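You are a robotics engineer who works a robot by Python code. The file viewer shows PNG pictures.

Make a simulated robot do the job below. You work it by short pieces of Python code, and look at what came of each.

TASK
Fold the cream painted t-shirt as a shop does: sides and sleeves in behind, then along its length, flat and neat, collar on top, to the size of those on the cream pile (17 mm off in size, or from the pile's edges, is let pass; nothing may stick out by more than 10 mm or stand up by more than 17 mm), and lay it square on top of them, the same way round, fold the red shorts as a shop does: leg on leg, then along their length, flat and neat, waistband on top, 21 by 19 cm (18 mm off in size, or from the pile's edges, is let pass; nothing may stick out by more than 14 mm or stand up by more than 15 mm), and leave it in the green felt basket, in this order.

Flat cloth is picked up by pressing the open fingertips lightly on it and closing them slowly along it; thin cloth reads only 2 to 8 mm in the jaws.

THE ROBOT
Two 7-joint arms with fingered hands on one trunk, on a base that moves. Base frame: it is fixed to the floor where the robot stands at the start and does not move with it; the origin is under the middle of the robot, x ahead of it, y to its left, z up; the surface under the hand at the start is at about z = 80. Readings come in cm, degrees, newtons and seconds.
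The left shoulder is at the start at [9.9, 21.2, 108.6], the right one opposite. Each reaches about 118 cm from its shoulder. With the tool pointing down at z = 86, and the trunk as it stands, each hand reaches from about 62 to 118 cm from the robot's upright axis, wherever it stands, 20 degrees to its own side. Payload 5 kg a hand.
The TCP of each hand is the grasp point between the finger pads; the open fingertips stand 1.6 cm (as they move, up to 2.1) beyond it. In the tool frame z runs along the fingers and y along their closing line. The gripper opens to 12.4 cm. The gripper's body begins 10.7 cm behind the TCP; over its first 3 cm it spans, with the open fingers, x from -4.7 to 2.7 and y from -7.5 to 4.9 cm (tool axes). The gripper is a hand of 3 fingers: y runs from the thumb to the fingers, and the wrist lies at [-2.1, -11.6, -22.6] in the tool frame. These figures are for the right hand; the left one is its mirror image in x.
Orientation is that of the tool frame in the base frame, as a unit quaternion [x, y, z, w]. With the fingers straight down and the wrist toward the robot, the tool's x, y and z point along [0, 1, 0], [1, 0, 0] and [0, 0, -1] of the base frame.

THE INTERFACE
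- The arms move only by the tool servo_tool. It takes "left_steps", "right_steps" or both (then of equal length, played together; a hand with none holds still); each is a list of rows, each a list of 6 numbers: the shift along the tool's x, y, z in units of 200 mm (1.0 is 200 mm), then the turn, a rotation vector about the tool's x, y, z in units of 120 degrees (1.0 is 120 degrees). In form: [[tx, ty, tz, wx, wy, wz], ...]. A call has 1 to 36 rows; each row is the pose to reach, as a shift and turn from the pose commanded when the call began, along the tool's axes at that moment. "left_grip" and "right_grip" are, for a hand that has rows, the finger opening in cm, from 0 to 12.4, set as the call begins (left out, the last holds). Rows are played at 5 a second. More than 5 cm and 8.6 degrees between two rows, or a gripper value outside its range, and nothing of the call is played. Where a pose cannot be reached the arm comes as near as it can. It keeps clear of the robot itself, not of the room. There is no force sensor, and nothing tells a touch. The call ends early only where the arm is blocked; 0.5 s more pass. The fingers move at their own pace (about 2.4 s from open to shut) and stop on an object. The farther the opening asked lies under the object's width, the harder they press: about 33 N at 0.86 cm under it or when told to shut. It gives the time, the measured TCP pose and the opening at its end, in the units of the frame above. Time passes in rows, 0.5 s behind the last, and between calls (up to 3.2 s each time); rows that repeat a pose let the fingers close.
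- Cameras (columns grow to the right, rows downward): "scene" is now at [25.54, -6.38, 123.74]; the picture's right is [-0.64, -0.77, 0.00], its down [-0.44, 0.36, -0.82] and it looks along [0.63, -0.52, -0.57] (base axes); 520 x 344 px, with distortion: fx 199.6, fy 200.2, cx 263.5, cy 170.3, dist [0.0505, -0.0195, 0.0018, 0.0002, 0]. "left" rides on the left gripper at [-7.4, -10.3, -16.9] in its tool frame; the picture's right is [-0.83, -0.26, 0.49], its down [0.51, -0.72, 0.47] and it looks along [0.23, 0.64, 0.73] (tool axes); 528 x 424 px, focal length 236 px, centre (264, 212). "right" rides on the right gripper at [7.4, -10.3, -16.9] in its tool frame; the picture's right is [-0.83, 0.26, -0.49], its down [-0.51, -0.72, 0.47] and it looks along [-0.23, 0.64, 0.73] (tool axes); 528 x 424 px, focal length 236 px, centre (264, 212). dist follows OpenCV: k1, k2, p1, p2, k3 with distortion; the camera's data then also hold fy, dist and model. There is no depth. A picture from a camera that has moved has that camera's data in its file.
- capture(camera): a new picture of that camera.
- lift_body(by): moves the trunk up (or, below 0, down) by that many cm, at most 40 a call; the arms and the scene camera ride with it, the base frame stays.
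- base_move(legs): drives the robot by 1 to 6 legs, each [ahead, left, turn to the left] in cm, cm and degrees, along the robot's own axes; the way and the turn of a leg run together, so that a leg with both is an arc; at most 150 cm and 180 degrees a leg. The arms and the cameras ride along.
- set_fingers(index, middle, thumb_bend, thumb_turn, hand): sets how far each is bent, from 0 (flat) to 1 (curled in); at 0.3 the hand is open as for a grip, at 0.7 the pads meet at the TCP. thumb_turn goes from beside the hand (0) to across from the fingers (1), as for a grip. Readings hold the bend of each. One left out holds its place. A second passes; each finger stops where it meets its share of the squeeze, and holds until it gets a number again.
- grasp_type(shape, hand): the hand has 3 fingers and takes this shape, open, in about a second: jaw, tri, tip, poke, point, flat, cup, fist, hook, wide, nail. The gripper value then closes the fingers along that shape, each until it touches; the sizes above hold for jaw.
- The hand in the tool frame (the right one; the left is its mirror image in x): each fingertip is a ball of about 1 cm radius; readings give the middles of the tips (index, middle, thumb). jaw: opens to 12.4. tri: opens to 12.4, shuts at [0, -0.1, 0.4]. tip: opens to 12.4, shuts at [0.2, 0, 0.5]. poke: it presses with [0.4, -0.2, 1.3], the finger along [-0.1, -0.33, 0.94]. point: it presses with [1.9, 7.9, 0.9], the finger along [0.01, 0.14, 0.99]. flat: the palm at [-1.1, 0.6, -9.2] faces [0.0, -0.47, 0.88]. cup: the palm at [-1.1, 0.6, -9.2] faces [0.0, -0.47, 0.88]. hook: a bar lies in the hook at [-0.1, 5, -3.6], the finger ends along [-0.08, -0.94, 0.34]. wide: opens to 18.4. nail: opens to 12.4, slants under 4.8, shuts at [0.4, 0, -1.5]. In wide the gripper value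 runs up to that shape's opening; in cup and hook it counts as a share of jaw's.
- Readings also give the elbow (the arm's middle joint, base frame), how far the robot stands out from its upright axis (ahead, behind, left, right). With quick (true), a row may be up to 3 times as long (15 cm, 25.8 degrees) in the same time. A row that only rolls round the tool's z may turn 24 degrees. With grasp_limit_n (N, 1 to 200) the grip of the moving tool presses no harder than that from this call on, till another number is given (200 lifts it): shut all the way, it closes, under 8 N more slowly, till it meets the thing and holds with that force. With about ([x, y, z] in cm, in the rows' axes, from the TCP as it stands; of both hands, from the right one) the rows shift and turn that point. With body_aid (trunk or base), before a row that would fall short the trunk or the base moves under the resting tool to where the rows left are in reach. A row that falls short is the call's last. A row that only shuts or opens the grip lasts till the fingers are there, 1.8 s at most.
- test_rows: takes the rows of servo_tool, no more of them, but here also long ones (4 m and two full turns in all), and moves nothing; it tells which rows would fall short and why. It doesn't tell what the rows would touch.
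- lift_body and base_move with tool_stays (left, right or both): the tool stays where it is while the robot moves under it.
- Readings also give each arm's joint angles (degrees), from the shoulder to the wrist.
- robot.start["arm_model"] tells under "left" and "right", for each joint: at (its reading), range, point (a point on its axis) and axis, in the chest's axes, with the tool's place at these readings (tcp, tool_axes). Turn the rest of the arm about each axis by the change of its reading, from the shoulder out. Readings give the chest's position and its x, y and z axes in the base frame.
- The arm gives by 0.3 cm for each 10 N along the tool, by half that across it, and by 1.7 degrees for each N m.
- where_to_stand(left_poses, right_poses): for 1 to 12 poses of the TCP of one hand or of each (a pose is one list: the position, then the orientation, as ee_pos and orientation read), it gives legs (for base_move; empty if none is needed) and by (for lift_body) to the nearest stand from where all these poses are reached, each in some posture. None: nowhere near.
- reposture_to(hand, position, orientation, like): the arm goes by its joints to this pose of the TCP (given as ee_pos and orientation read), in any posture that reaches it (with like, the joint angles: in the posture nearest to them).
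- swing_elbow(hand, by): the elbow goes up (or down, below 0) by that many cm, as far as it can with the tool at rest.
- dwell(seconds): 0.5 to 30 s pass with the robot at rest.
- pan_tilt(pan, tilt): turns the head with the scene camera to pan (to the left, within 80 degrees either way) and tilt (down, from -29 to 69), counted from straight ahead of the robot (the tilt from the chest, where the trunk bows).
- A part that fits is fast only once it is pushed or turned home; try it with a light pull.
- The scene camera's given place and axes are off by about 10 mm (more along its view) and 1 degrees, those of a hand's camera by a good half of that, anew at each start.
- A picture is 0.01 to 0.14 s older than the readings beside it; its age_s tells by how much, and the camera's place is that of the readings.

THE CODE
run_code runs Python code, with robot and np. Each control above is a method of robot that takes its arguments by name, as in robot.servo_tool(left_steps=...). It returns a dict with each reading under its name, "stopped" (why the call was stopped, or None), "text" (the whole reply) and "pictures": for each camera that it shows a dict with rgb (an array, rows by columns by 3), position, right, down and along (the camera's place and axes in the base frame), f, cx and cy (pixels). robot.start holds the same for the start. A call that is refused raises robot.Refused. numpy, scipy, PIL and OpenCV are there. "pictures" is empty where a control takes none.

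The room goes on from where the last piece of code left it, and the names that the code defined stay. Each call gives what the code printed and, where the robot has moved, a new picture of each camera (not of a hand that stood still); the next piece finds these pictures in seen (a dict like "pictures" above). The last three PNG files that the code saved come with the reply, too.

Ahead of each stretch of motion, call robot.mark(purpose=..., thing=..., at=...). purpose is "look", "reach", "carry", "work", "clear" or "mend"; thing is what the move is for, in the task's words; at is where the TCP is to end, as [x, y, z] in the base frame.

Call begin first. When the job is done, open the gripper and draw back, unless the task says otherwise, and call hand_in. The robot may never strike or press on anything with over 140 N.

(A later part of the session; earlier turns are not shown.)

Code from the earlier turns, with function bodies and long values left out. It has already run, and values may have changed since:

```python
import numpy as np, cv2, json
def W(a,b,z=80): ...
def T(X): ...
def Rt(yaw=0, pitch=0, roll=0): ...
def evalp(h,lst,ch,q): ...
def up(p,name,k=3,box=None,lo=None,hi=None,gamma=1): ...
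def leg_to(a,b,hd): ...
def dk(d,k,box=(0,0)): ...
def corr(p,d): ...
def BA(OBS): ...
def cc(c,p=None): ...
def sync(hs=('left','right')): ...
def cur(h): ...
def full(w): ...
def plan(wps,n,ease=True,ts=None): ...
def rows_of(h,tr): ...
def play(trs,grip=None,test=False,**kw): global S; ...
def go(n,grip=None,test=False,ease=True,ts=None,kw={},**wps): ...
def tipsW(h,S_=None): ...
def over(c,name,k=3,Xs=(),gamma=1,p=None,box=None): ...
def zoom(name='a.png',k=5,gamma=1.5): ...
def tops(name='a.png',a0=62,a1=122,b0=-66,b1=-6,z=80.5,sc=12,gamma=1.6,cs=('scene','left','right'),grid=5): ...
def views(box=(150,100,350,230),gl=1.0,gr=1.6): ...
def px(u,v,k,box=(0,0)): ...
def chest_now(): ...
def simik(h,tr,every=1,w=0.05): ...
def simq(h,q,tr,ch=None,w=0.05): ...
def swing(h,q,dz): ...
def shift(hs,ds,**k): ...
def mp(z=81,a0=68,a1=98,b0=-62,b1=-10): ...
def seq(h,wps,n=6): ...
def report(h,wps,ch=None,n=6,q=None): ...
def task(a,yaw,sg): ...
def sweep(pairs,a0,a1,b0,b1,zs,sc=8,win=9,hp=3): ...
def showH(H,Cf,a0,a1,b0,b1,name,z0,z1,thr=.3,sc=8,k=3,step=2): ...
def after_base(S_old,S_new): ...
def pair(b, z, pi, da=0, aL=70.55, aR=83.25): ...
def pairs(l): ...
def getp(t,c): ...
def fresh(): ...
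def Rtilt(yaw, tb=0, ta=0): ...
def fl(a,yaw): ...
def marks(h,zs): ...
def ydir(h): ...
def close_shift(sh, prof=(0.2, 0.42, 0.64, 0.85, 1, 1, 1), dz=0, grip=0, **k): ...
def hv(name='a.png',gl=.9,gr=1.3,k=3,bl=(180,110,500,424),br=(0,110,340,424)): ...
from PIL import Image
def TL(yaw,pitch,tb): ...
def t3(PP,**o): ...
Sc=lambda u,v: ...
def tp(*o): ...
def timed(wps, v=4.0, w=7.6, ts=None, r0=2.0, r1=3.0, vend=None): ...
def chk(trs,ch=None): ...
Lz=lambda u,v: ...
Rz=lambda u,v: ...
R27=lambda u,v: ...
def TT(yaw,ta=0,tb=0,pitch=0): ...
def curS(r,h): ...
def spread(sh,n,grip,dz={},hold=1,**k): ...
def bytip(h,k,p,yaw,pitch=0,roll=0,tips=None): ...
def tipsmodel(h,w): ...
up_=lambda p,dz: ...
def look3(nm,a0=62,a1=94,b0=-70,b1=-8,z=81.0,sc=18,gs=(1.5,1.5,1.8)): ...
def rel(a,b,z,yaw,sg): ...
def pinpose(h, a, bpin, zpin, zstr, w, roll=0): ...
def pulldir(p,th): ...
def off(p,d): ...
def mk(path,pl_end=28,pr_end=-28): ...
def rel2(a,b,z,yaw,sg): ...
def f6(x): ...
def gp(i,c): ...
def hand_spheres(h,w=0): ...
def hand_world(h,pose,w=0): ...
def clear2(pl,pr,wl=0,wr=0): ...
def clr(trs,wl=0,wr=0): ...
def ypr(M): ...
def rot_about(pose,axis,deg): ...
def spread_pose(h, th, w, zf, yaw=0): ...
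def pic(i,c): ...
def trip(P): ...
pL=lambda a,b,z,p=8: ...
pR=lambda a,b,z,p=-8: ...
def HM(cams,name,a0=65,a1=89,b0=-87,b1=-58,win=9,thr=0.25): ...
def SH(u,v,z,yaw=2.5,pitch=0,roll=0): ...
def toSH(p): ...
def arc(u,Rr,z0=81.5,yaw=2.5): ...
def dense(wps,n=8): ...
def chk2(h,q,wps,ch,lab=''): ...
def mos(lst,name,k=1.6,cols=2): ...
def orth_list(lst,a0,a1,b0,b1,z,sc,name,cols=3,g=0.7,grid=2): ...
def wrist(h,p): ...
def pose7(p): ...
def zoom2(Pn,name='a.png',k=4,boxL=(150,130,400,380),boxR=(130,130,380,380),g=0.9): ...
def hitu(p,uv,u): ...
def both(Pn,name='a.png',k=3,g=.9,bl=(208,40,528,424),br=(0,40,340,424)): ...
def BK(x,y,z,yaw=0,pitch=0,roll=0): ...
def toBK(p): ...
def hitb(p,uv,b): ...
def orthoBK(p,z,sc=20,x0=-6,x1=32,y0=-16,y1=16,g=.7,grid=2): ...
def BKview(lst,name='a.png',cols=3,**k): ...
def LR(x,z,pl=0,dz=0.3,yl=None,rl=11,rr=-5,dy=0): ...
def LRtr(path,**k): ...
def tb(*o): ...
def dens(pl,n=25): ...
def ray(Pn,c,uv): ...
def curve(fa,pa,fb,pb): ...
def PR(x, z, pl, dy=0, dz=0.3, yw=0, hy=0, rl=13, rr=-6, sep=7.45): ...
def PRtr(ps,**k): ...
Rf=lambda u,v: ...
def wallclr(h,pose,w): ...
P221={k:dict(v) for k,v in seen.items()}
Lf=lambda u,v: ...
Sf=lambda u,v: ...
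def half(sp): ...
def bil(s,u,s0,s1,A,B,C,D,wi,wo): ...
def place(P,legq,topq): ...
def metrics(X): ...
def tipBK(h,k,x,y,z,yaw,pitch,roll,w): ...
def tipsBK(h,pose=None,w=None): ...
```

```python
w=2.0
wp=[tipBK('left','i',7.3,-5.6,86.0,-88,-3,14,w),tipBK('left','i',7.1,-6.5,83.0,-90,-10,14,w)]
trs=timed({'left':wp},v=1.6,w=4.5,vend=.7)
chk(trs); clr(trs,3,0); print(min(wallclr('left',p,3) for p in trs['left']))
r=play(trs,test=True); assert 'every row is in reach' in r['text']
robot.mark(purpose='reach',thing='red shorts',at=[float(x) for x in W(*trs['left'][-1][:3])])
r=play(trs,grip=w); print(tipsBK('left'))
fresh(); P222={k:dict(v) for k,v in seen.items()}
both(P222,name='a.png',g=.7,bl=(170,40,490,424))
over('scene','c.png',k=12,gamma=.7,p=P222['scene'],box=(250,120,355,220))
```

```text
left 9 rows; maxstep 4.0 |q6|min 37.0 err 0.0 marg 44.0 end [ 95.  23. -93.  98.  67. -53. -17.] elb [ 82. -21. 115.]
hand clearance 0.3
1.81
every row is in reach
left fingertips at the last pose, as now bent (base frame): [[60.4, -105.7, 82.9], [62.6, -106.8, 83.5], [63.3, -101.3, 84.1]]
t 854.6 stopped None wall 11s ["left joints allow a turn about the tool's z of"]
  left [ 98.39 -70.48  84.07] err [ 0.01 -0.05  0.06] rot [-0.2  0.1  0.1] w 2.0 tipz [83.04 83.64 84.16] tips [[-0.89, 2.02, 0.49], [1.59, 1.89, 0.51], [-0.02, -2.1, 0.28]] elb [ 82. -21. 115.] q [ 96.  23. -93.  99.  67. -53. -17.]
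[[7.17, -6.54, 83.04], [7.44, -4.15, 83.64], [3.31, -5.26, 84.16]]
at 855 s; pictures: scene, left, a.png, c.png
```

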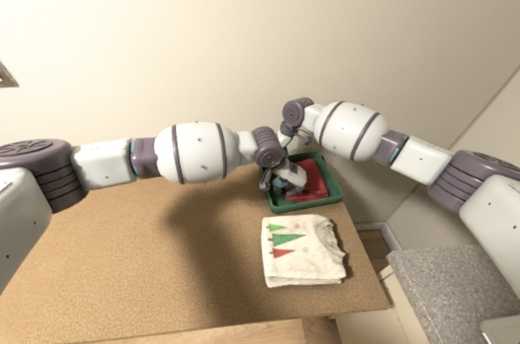

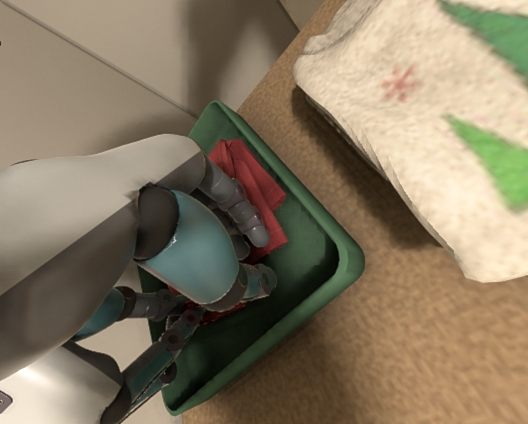

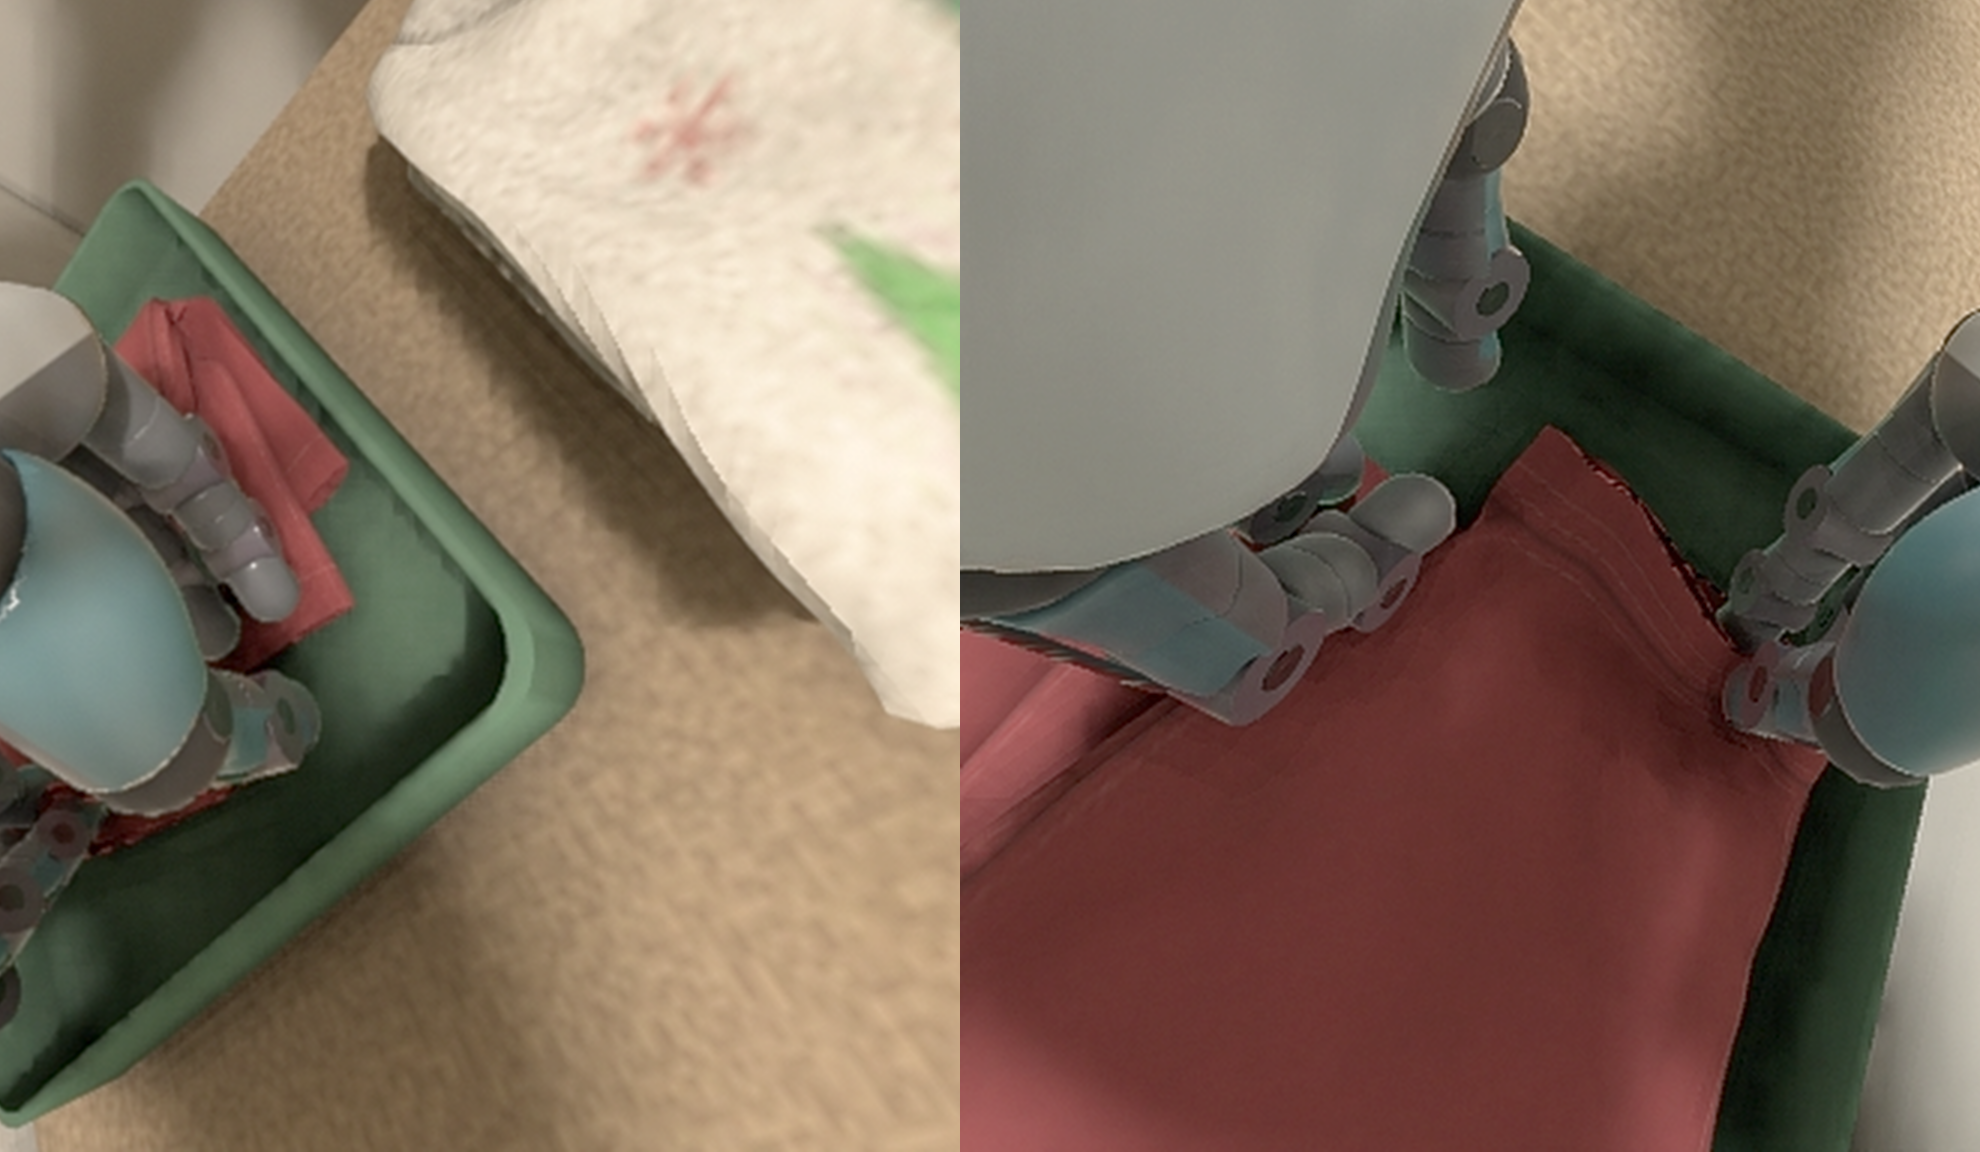

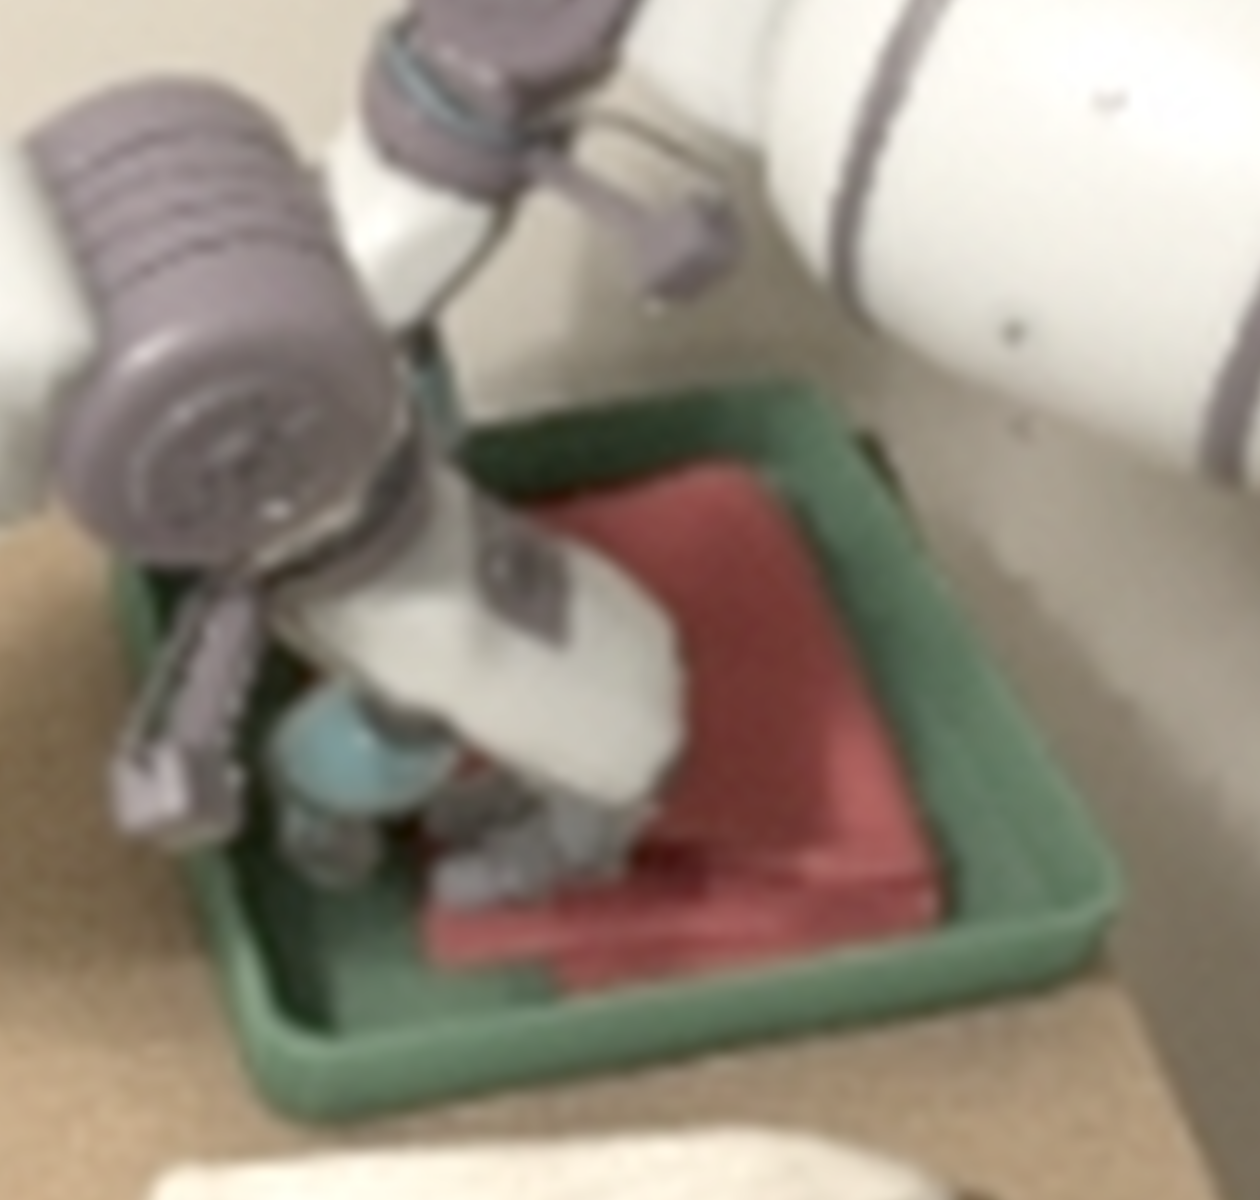

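```python
c=cur('left'); p=c.copy(); p[2]-=1.35
trs={'left':np.array([c+(p-c)*t for t in (.45,.8,1,1)])}
clr(trs,2,0); print(min(wallclr('left',q,2) for q in trs['left']))
robot.mark(purpose='work',thing='red shorts',at=[float(x) for x in W(*p[:3])])
r=play(trs); print(tipsBK('left'))
fresh(); P223={k:dict(v) for k,v in seen.items()}
over('left','a.png',k=7,gamma=.6,p=P223['left'],box=(190,120,350,320))
```

```text
hand clearance 2.2
1.75
t 855.4 stopped None wall 5s ["left joints allow a turn about the tool's z of"]
  left [ 98.31 -70.51  82.78] err [-0.07 -0.08  0.12] rot [-0.4  0.   0.1] w 2.01 tipz [81.76 82.35 82.86] tips [[-0.89, 2.02, 0.49], [1.59, 1.89, 0.51], [-0.02, -2.1, 0.28]] elb [ 81. -21. 114.] q [ 95.  23. -94.  98.  66. -52. -17.]
[[7.18, -6.63, 81.76], [7.45, -4.23, 82.35], [3.32, -5.34, 82.86]]
at 855 s; pictures: scene, left, a.png
```

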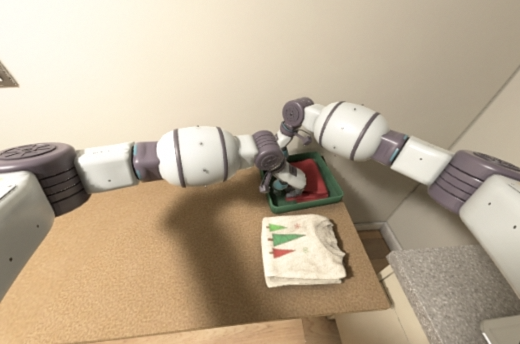

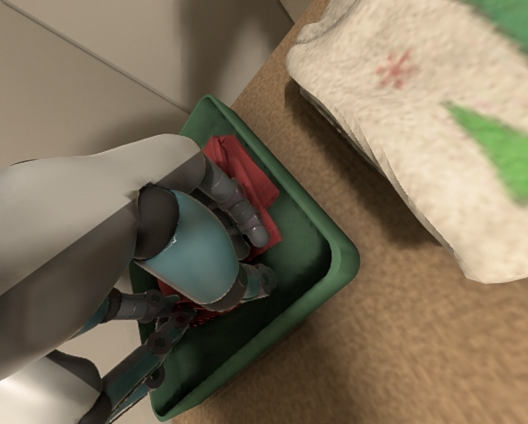

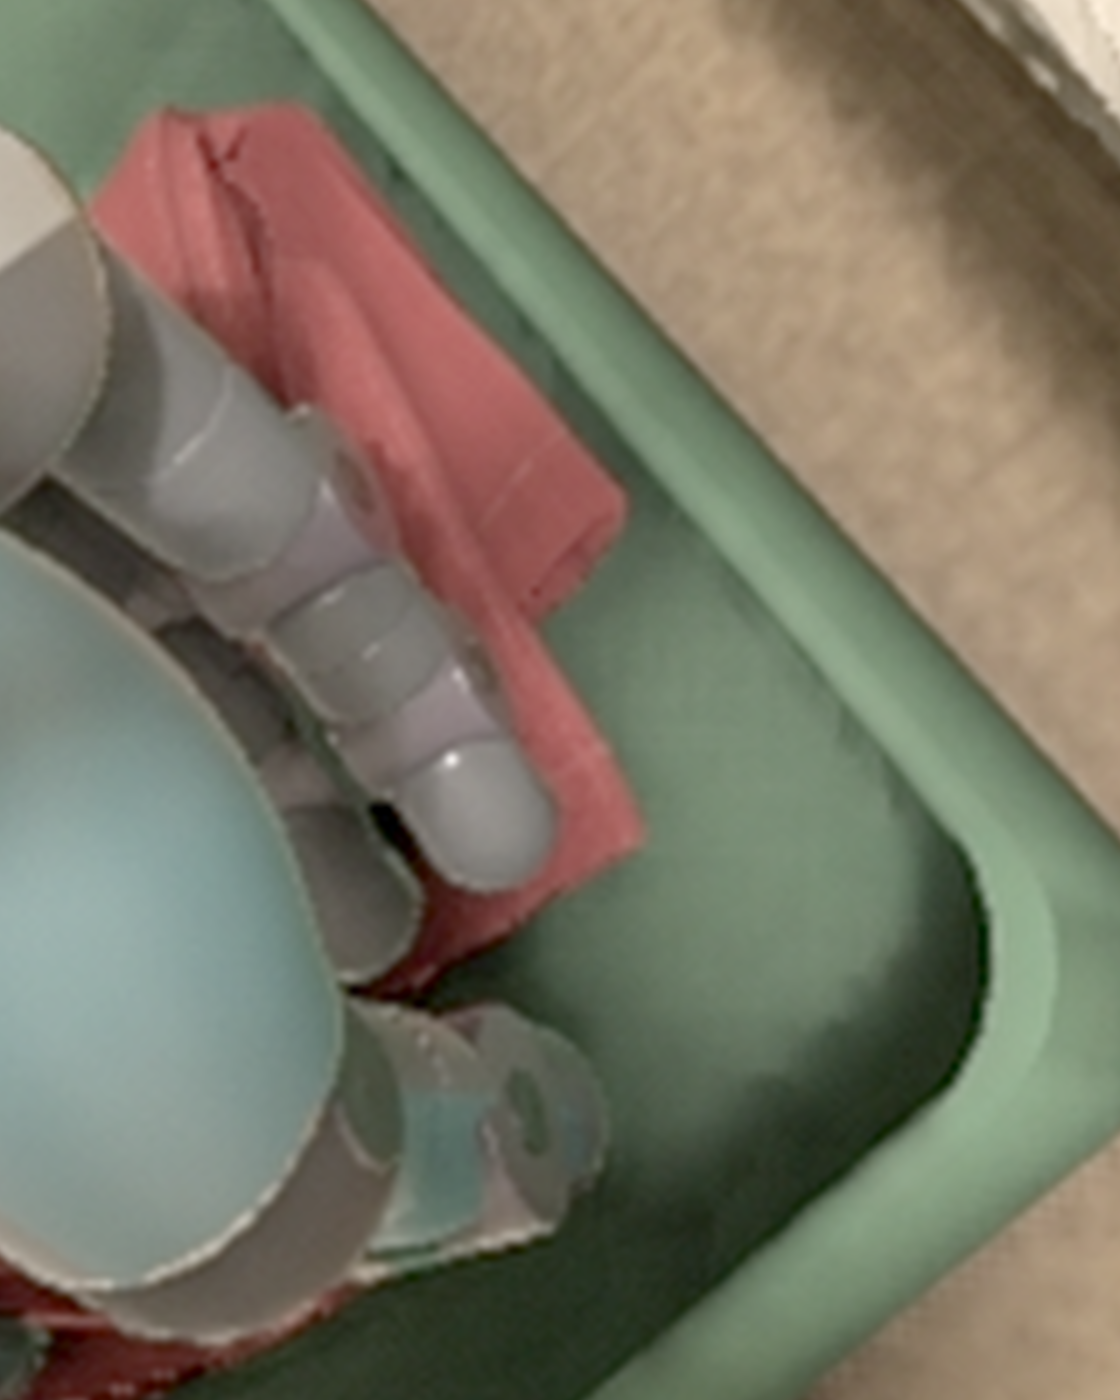

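```python
c=cur('left'); b=toBK(c)
p1=np.array(BK(b[0],b[1],b[2]-0.1,*c[3:])); p2=np.array(BK(b[0]+1.0,b[1]-1.2,b[2]-0.1,c[3]+3,c[4],c[5]))
trs={'left':np.array([p1]+[p1+(p2-p1)*t for t in (.15,.4,.65,.88,1)])}
clr(trs,2,0); print(min(wallclr('left',q,2) for q in trs['left']))
robot.mark(purpose='work',thing='red shorts',at=[float(x) for x in W(*p2[:3])])
r=play(trs); print(tipsBK('left'))
fresh(); P224={k:dict(v) for k,v in seen.items()}
Image.fromarray(np.hstack([over('left',None,k=6,gamma=.6,p=P['left'],box=(180,120,340,320)) for P in (P223,P224)])).save('a.png')
BKview([(P223,'left',81.3),(P224,'left',81.3),(P223,'scene',81.3),(P224,'scene',81.3)],name='b.png',cols=2,sc=28,x0=-2,x1=28,y0=-14,y1=4)
```

```text
hand clearance 2.7
1.73
t 856.9 stopped None wall 9s ["left joints allow a turn about the tool's z of"]
  left [ 97.34 -71.42  82.65] err [0.03 0.15 0.09] rot [-0.1 -0.1 -0.2] w 1.98 tipz [81.6  82.21 82.58] tips [[-0.78, 1.94, 0.56], [1.59, 1.89, 0.51], [0.01, -2.13, 0.46]] elb [ 82. -22. 114.] q [ 94.  22. -94.  99.  62. -53. -10.]
[[7.94, -7.46, 81.6], [8.15, -5.18, 82.21], [4.04, -6.46, 82.58]]
at 857 s; pictures: scene, left, a.png, b.png
```

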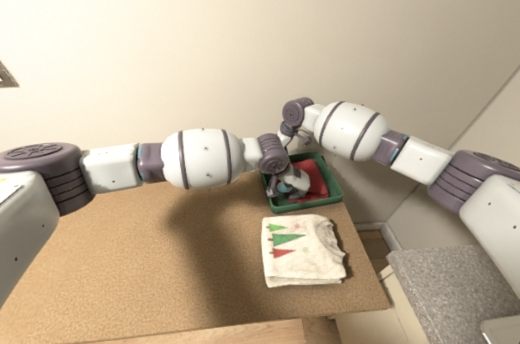

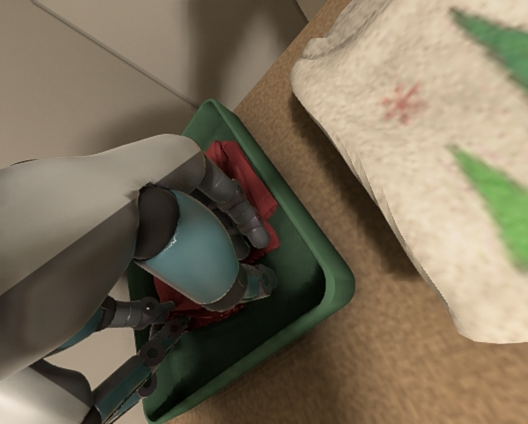

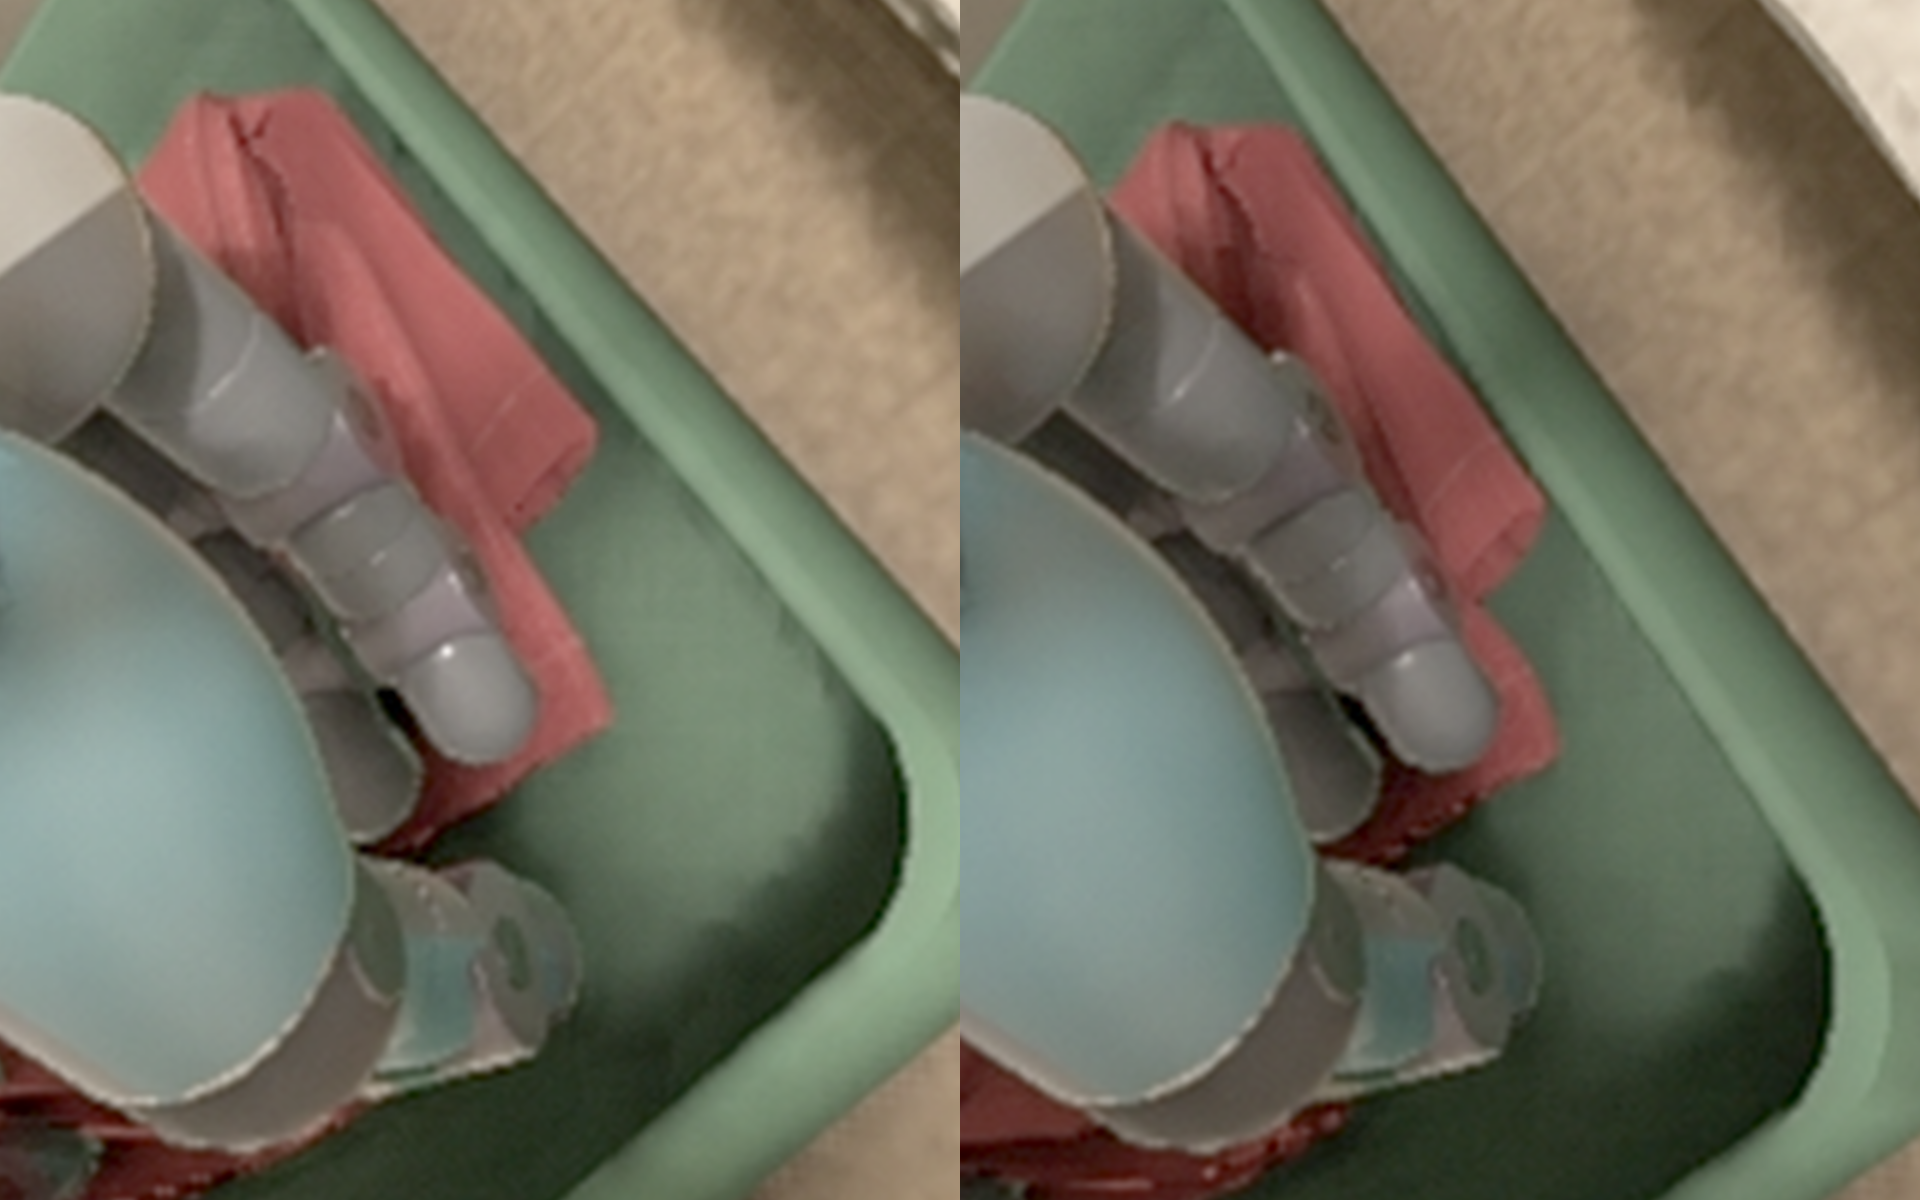

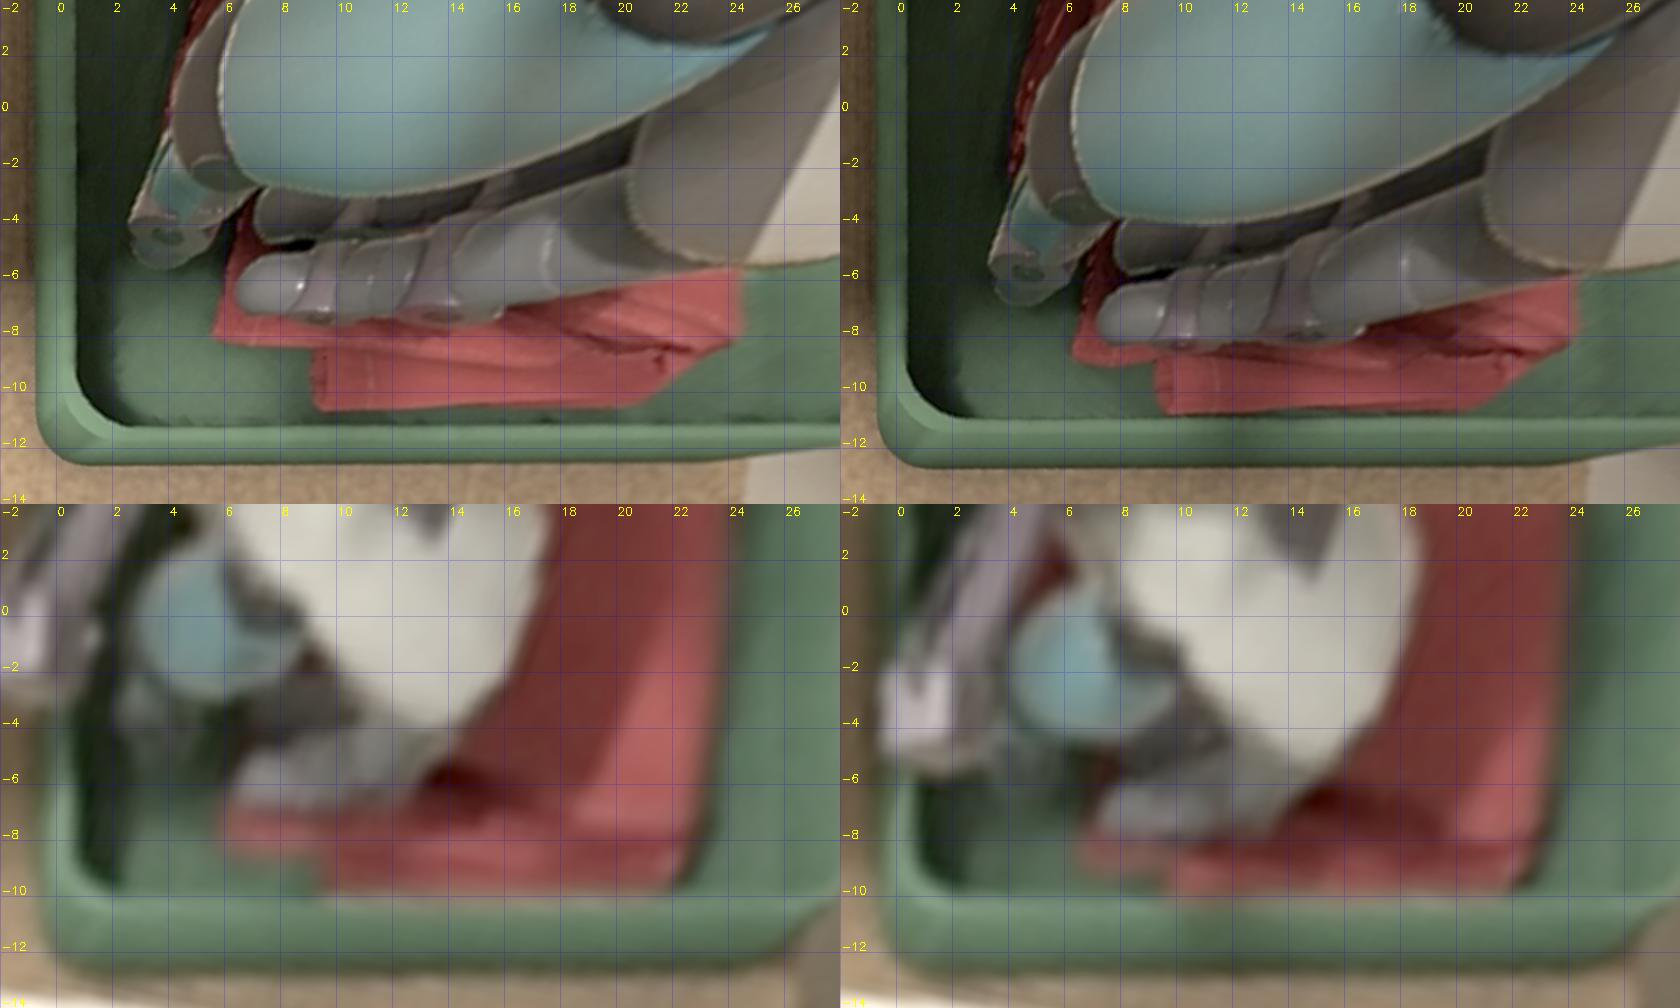

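```python
c=cur('left'); b=toBK(c)
p1=np.array(BK(b[0]-0.6,b[1]-0.35,b[2],*c[3:])); p2=np.array(BK(b[0]-1.0,b[1]-1.2,b[2],c[3]+3,c[4],c[5]))
trs={'left':np.array([c+(p1-c)*t for t in (.4,1)]+[p1+(p2-p1)*t for t in (.4,.75,1)])}
clr(trs,2,0); print(min(wallclr('left',q,2) for q in trs['left']))
robot.mark(purpose='work',thing='red shorts',at=[float(x) for x in W(*p2[:3])])
r=play(trs); print(tipsBK('left'))
fresh(); P225={k:dict(v) for k,v in seen.items()}
Image.fromarray(np.hstack([over('left',None,k=6,gamma=.6,p=P['left'],box=(180,120,340,320)) for P in (P224,P225)])).save('a.png')
BKview([(P223,'left',81.3),(P225,'left',81.3),(P223,'right',82.5),(P225,'right',82.5)],name='b.png',cols=2,sc=28,x0=-2,x1=28,y0=-14,y1=14)
```

```text
hand clearance 3.0
1.16
t 858.6 stopped None wall 14s ["left joints allow a turn about the tool's z of"]
  left [ 96.06 -70.82  82.82] err [ 0.06 -0.1   0.26] rot [-0.4  0.1 -0.3] w 1.99 tipz [81.71 82.4  82.74] tips [[-0.91, 2.04, 0.58], [1.59, 1.89, 0.51], [0.01, -2.13, 0.46]] elb [ 81. -21. 113.] q [ 94.  24. -94. 102.  58. -55.  -5.]
[[7.32, -8.69, 81.71], [7.32, -6.28, 82.4], [3.28, -7.77, 82.74]]
at 859 s; pictures: scene, left, a.png, b.png
```

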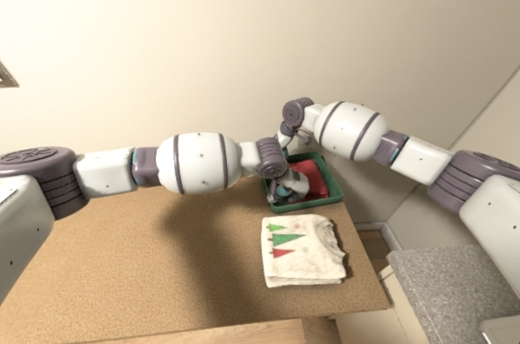

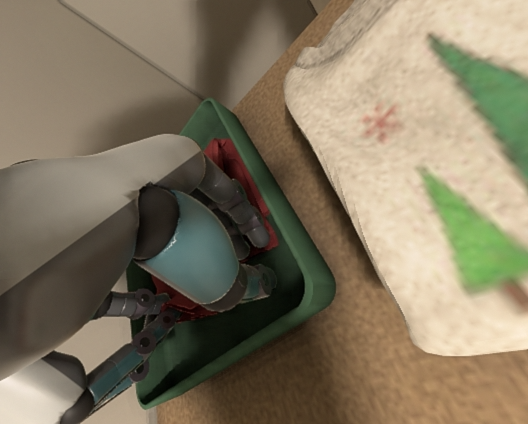

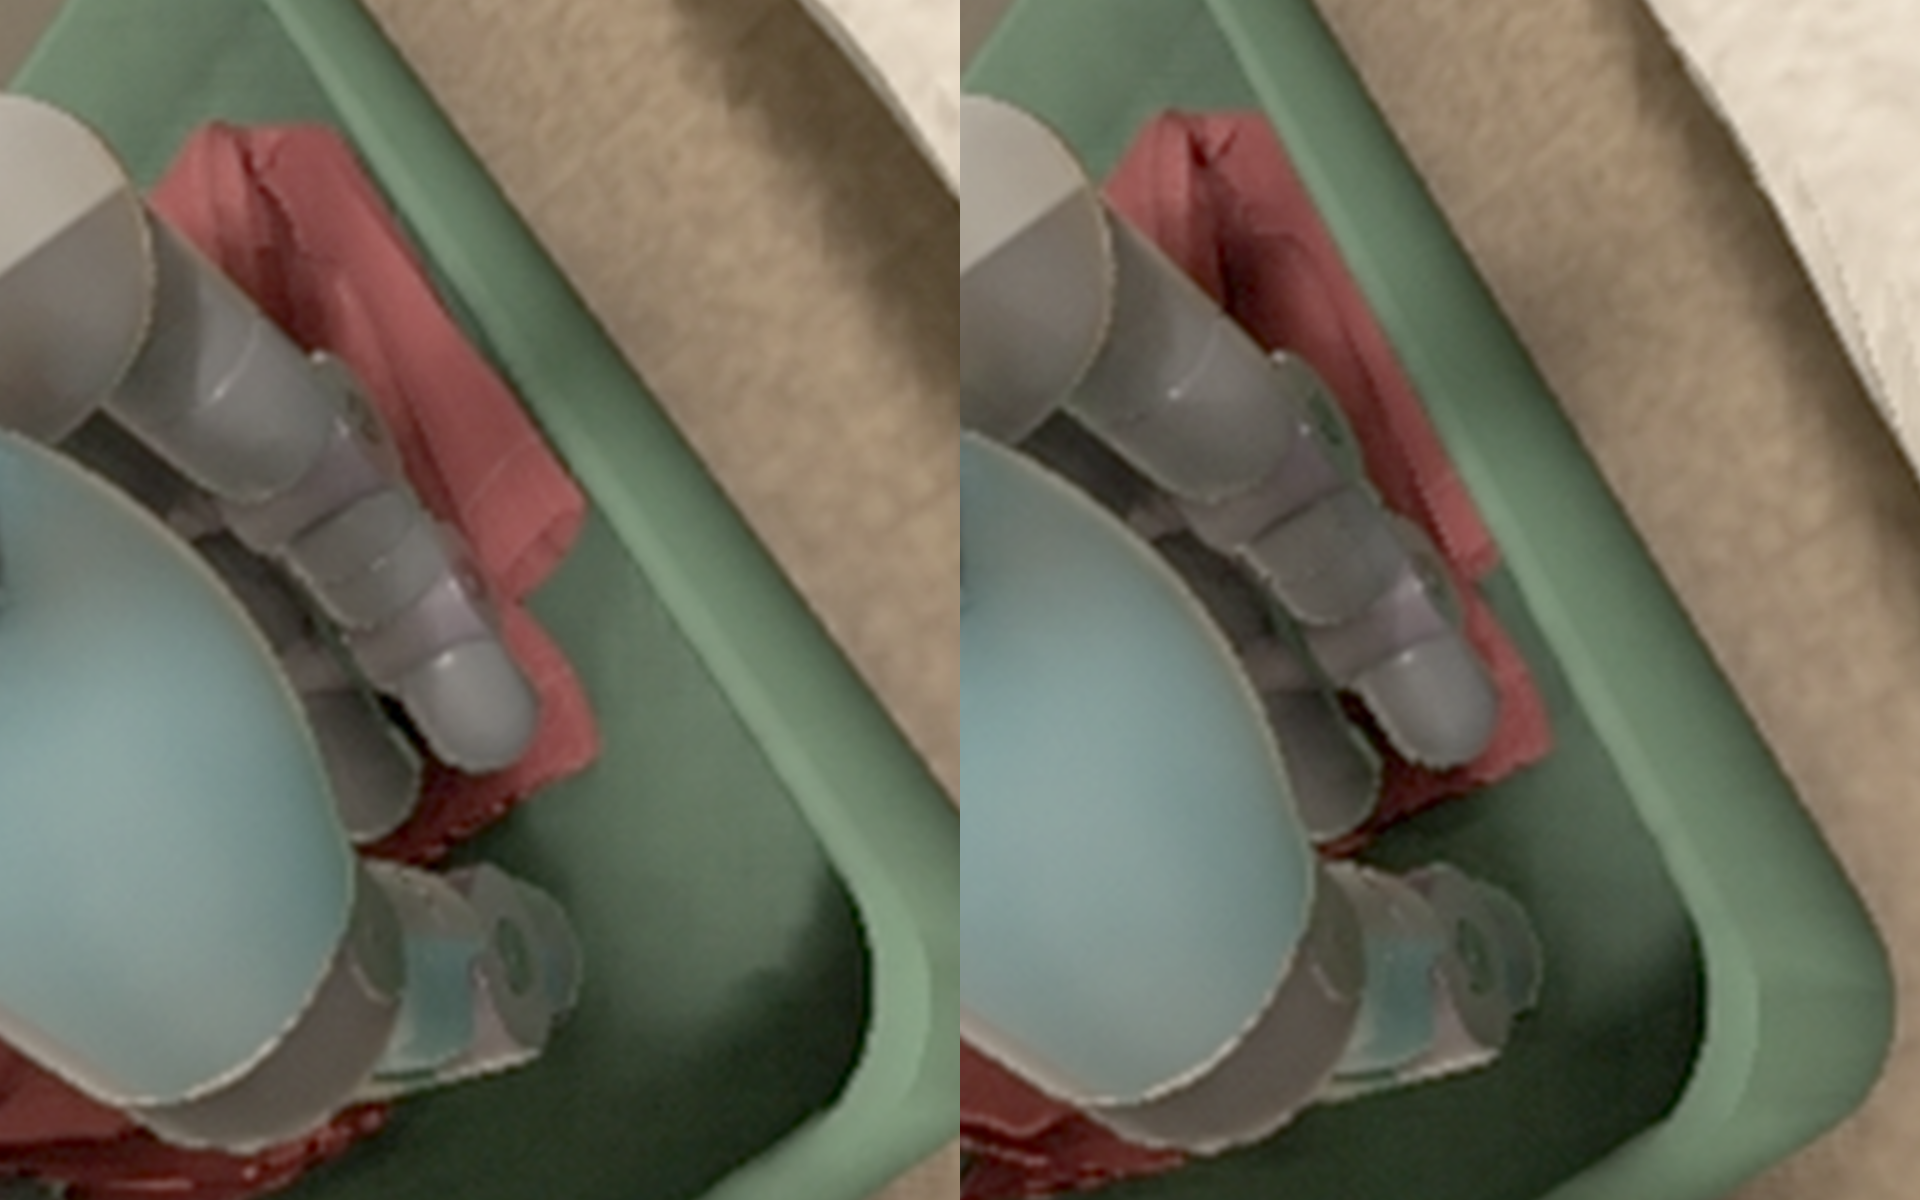

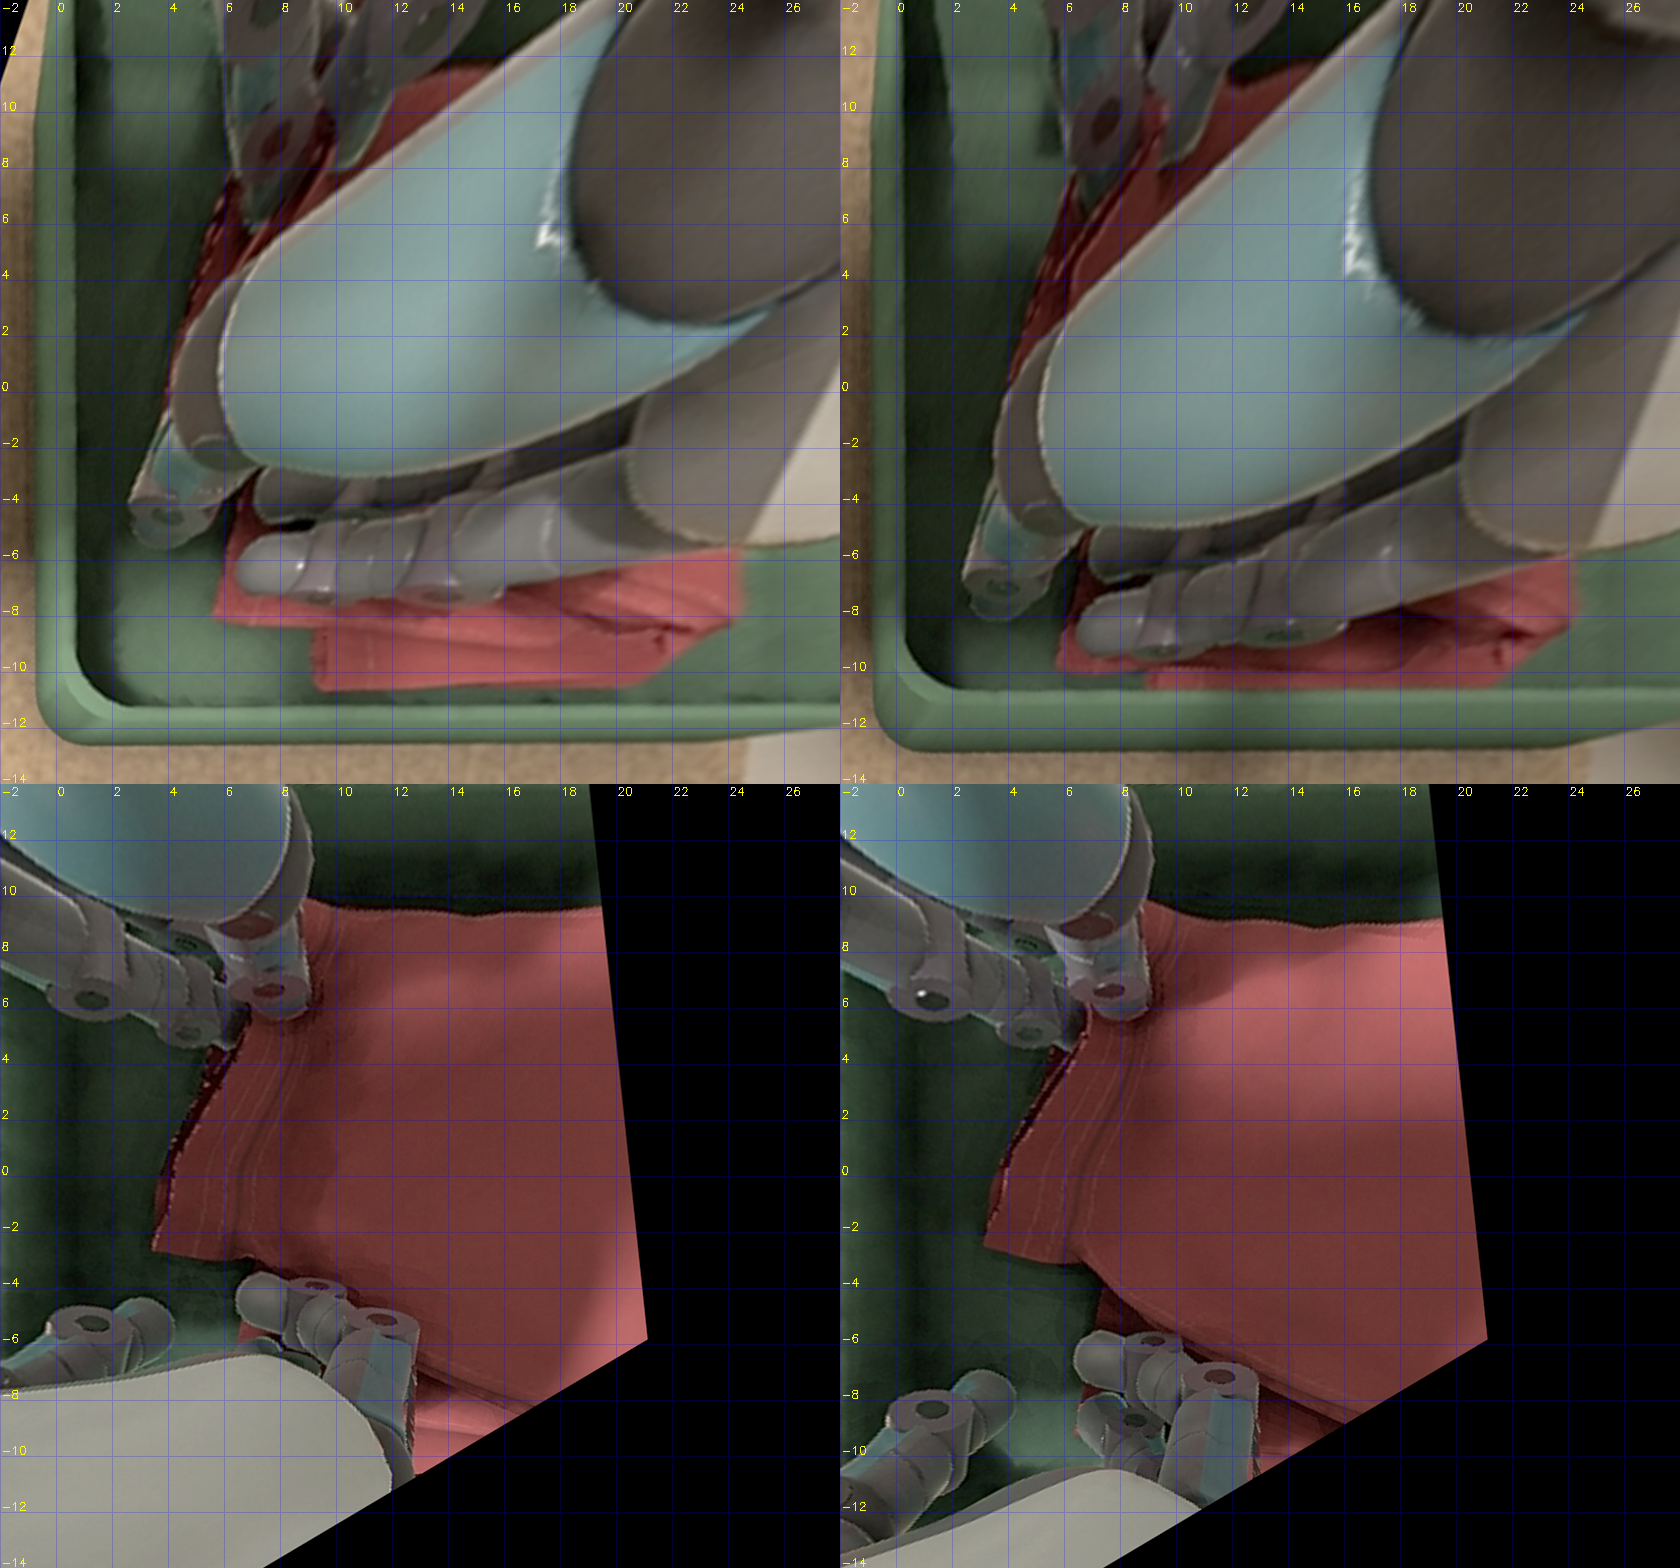

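```python
c=cur('left'); b=toBK(c)
p1=np.array(BK(b[0]+0.1,b[1]-0.5,b[2],c[3],c[4],c[5]-1)); p2=np.array(BK(b[0]+0.1,b[1]-0.5,b[2]+0.6,c[3],c[4],c[5]-1)); p3=np.array(BK(b[0]+0.1,b[1]+0.2,b[2]+3.6,c[3],c[4]+2,c[5]-4))
trs={'left':np.array([c+(p1-c)*t for t in (.5,1,1)]+[p2]+[p2+(p3-p2)*t for t in (.3,.62,.88,1)])}
clr(trs,2,0); print([wallclr('left',q,2) for q in trs['left']])
assert min(clear2(q,cur('right'),2,0) for q in trs['left'])>0.8
robot.mark(purpose='work',thing='red shorts',at=[float(x) for x in W(*p3[:3])])
r=play(trs); print(tipsBK('left'))
fresh(); P226={k:dict(v) for k,v in seen.items()}
over('left','a.png',k=7,gamma=.6,p=P226['left'],box=(180,120,350,330))
BKview([(P226,'left',81.3),(P226,'right',82.5),(P226,'scene',81.5)],name='b.png',cols=3,sc=20,x0=-2,x1=28,y0=-14,y1=14)
```

```text
hand clearance 1.3
[0.97, 0.78, 0.78, 0.89, 1.38, 1.87, 2.26, 2.39]
t 860.8 stopped None wall 17s ["left joints allow a turn about the tool's z of"]
  left [ 96.17 -70.8   86.24] err [-0.04  0.    0.08] rot [-0.2  0.2  0.2] w 2.06 tipz [85.24 85.76 86.09] tips [[-0.91, 2.04, 0.58], [1.59, 1.89, 0.51], [0.01, -2.13, 0.46]] elb [ 81. -20. 114.] q [ 95.  24. -91. 102.  66. -56.  -8.]
[[7.34, -8.65, 85.24], [7.32, -6.2, 85.76], [3.27, -7.68, 86.09]]
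at 861 s; pictures: scene, left, a.png, b.png
```

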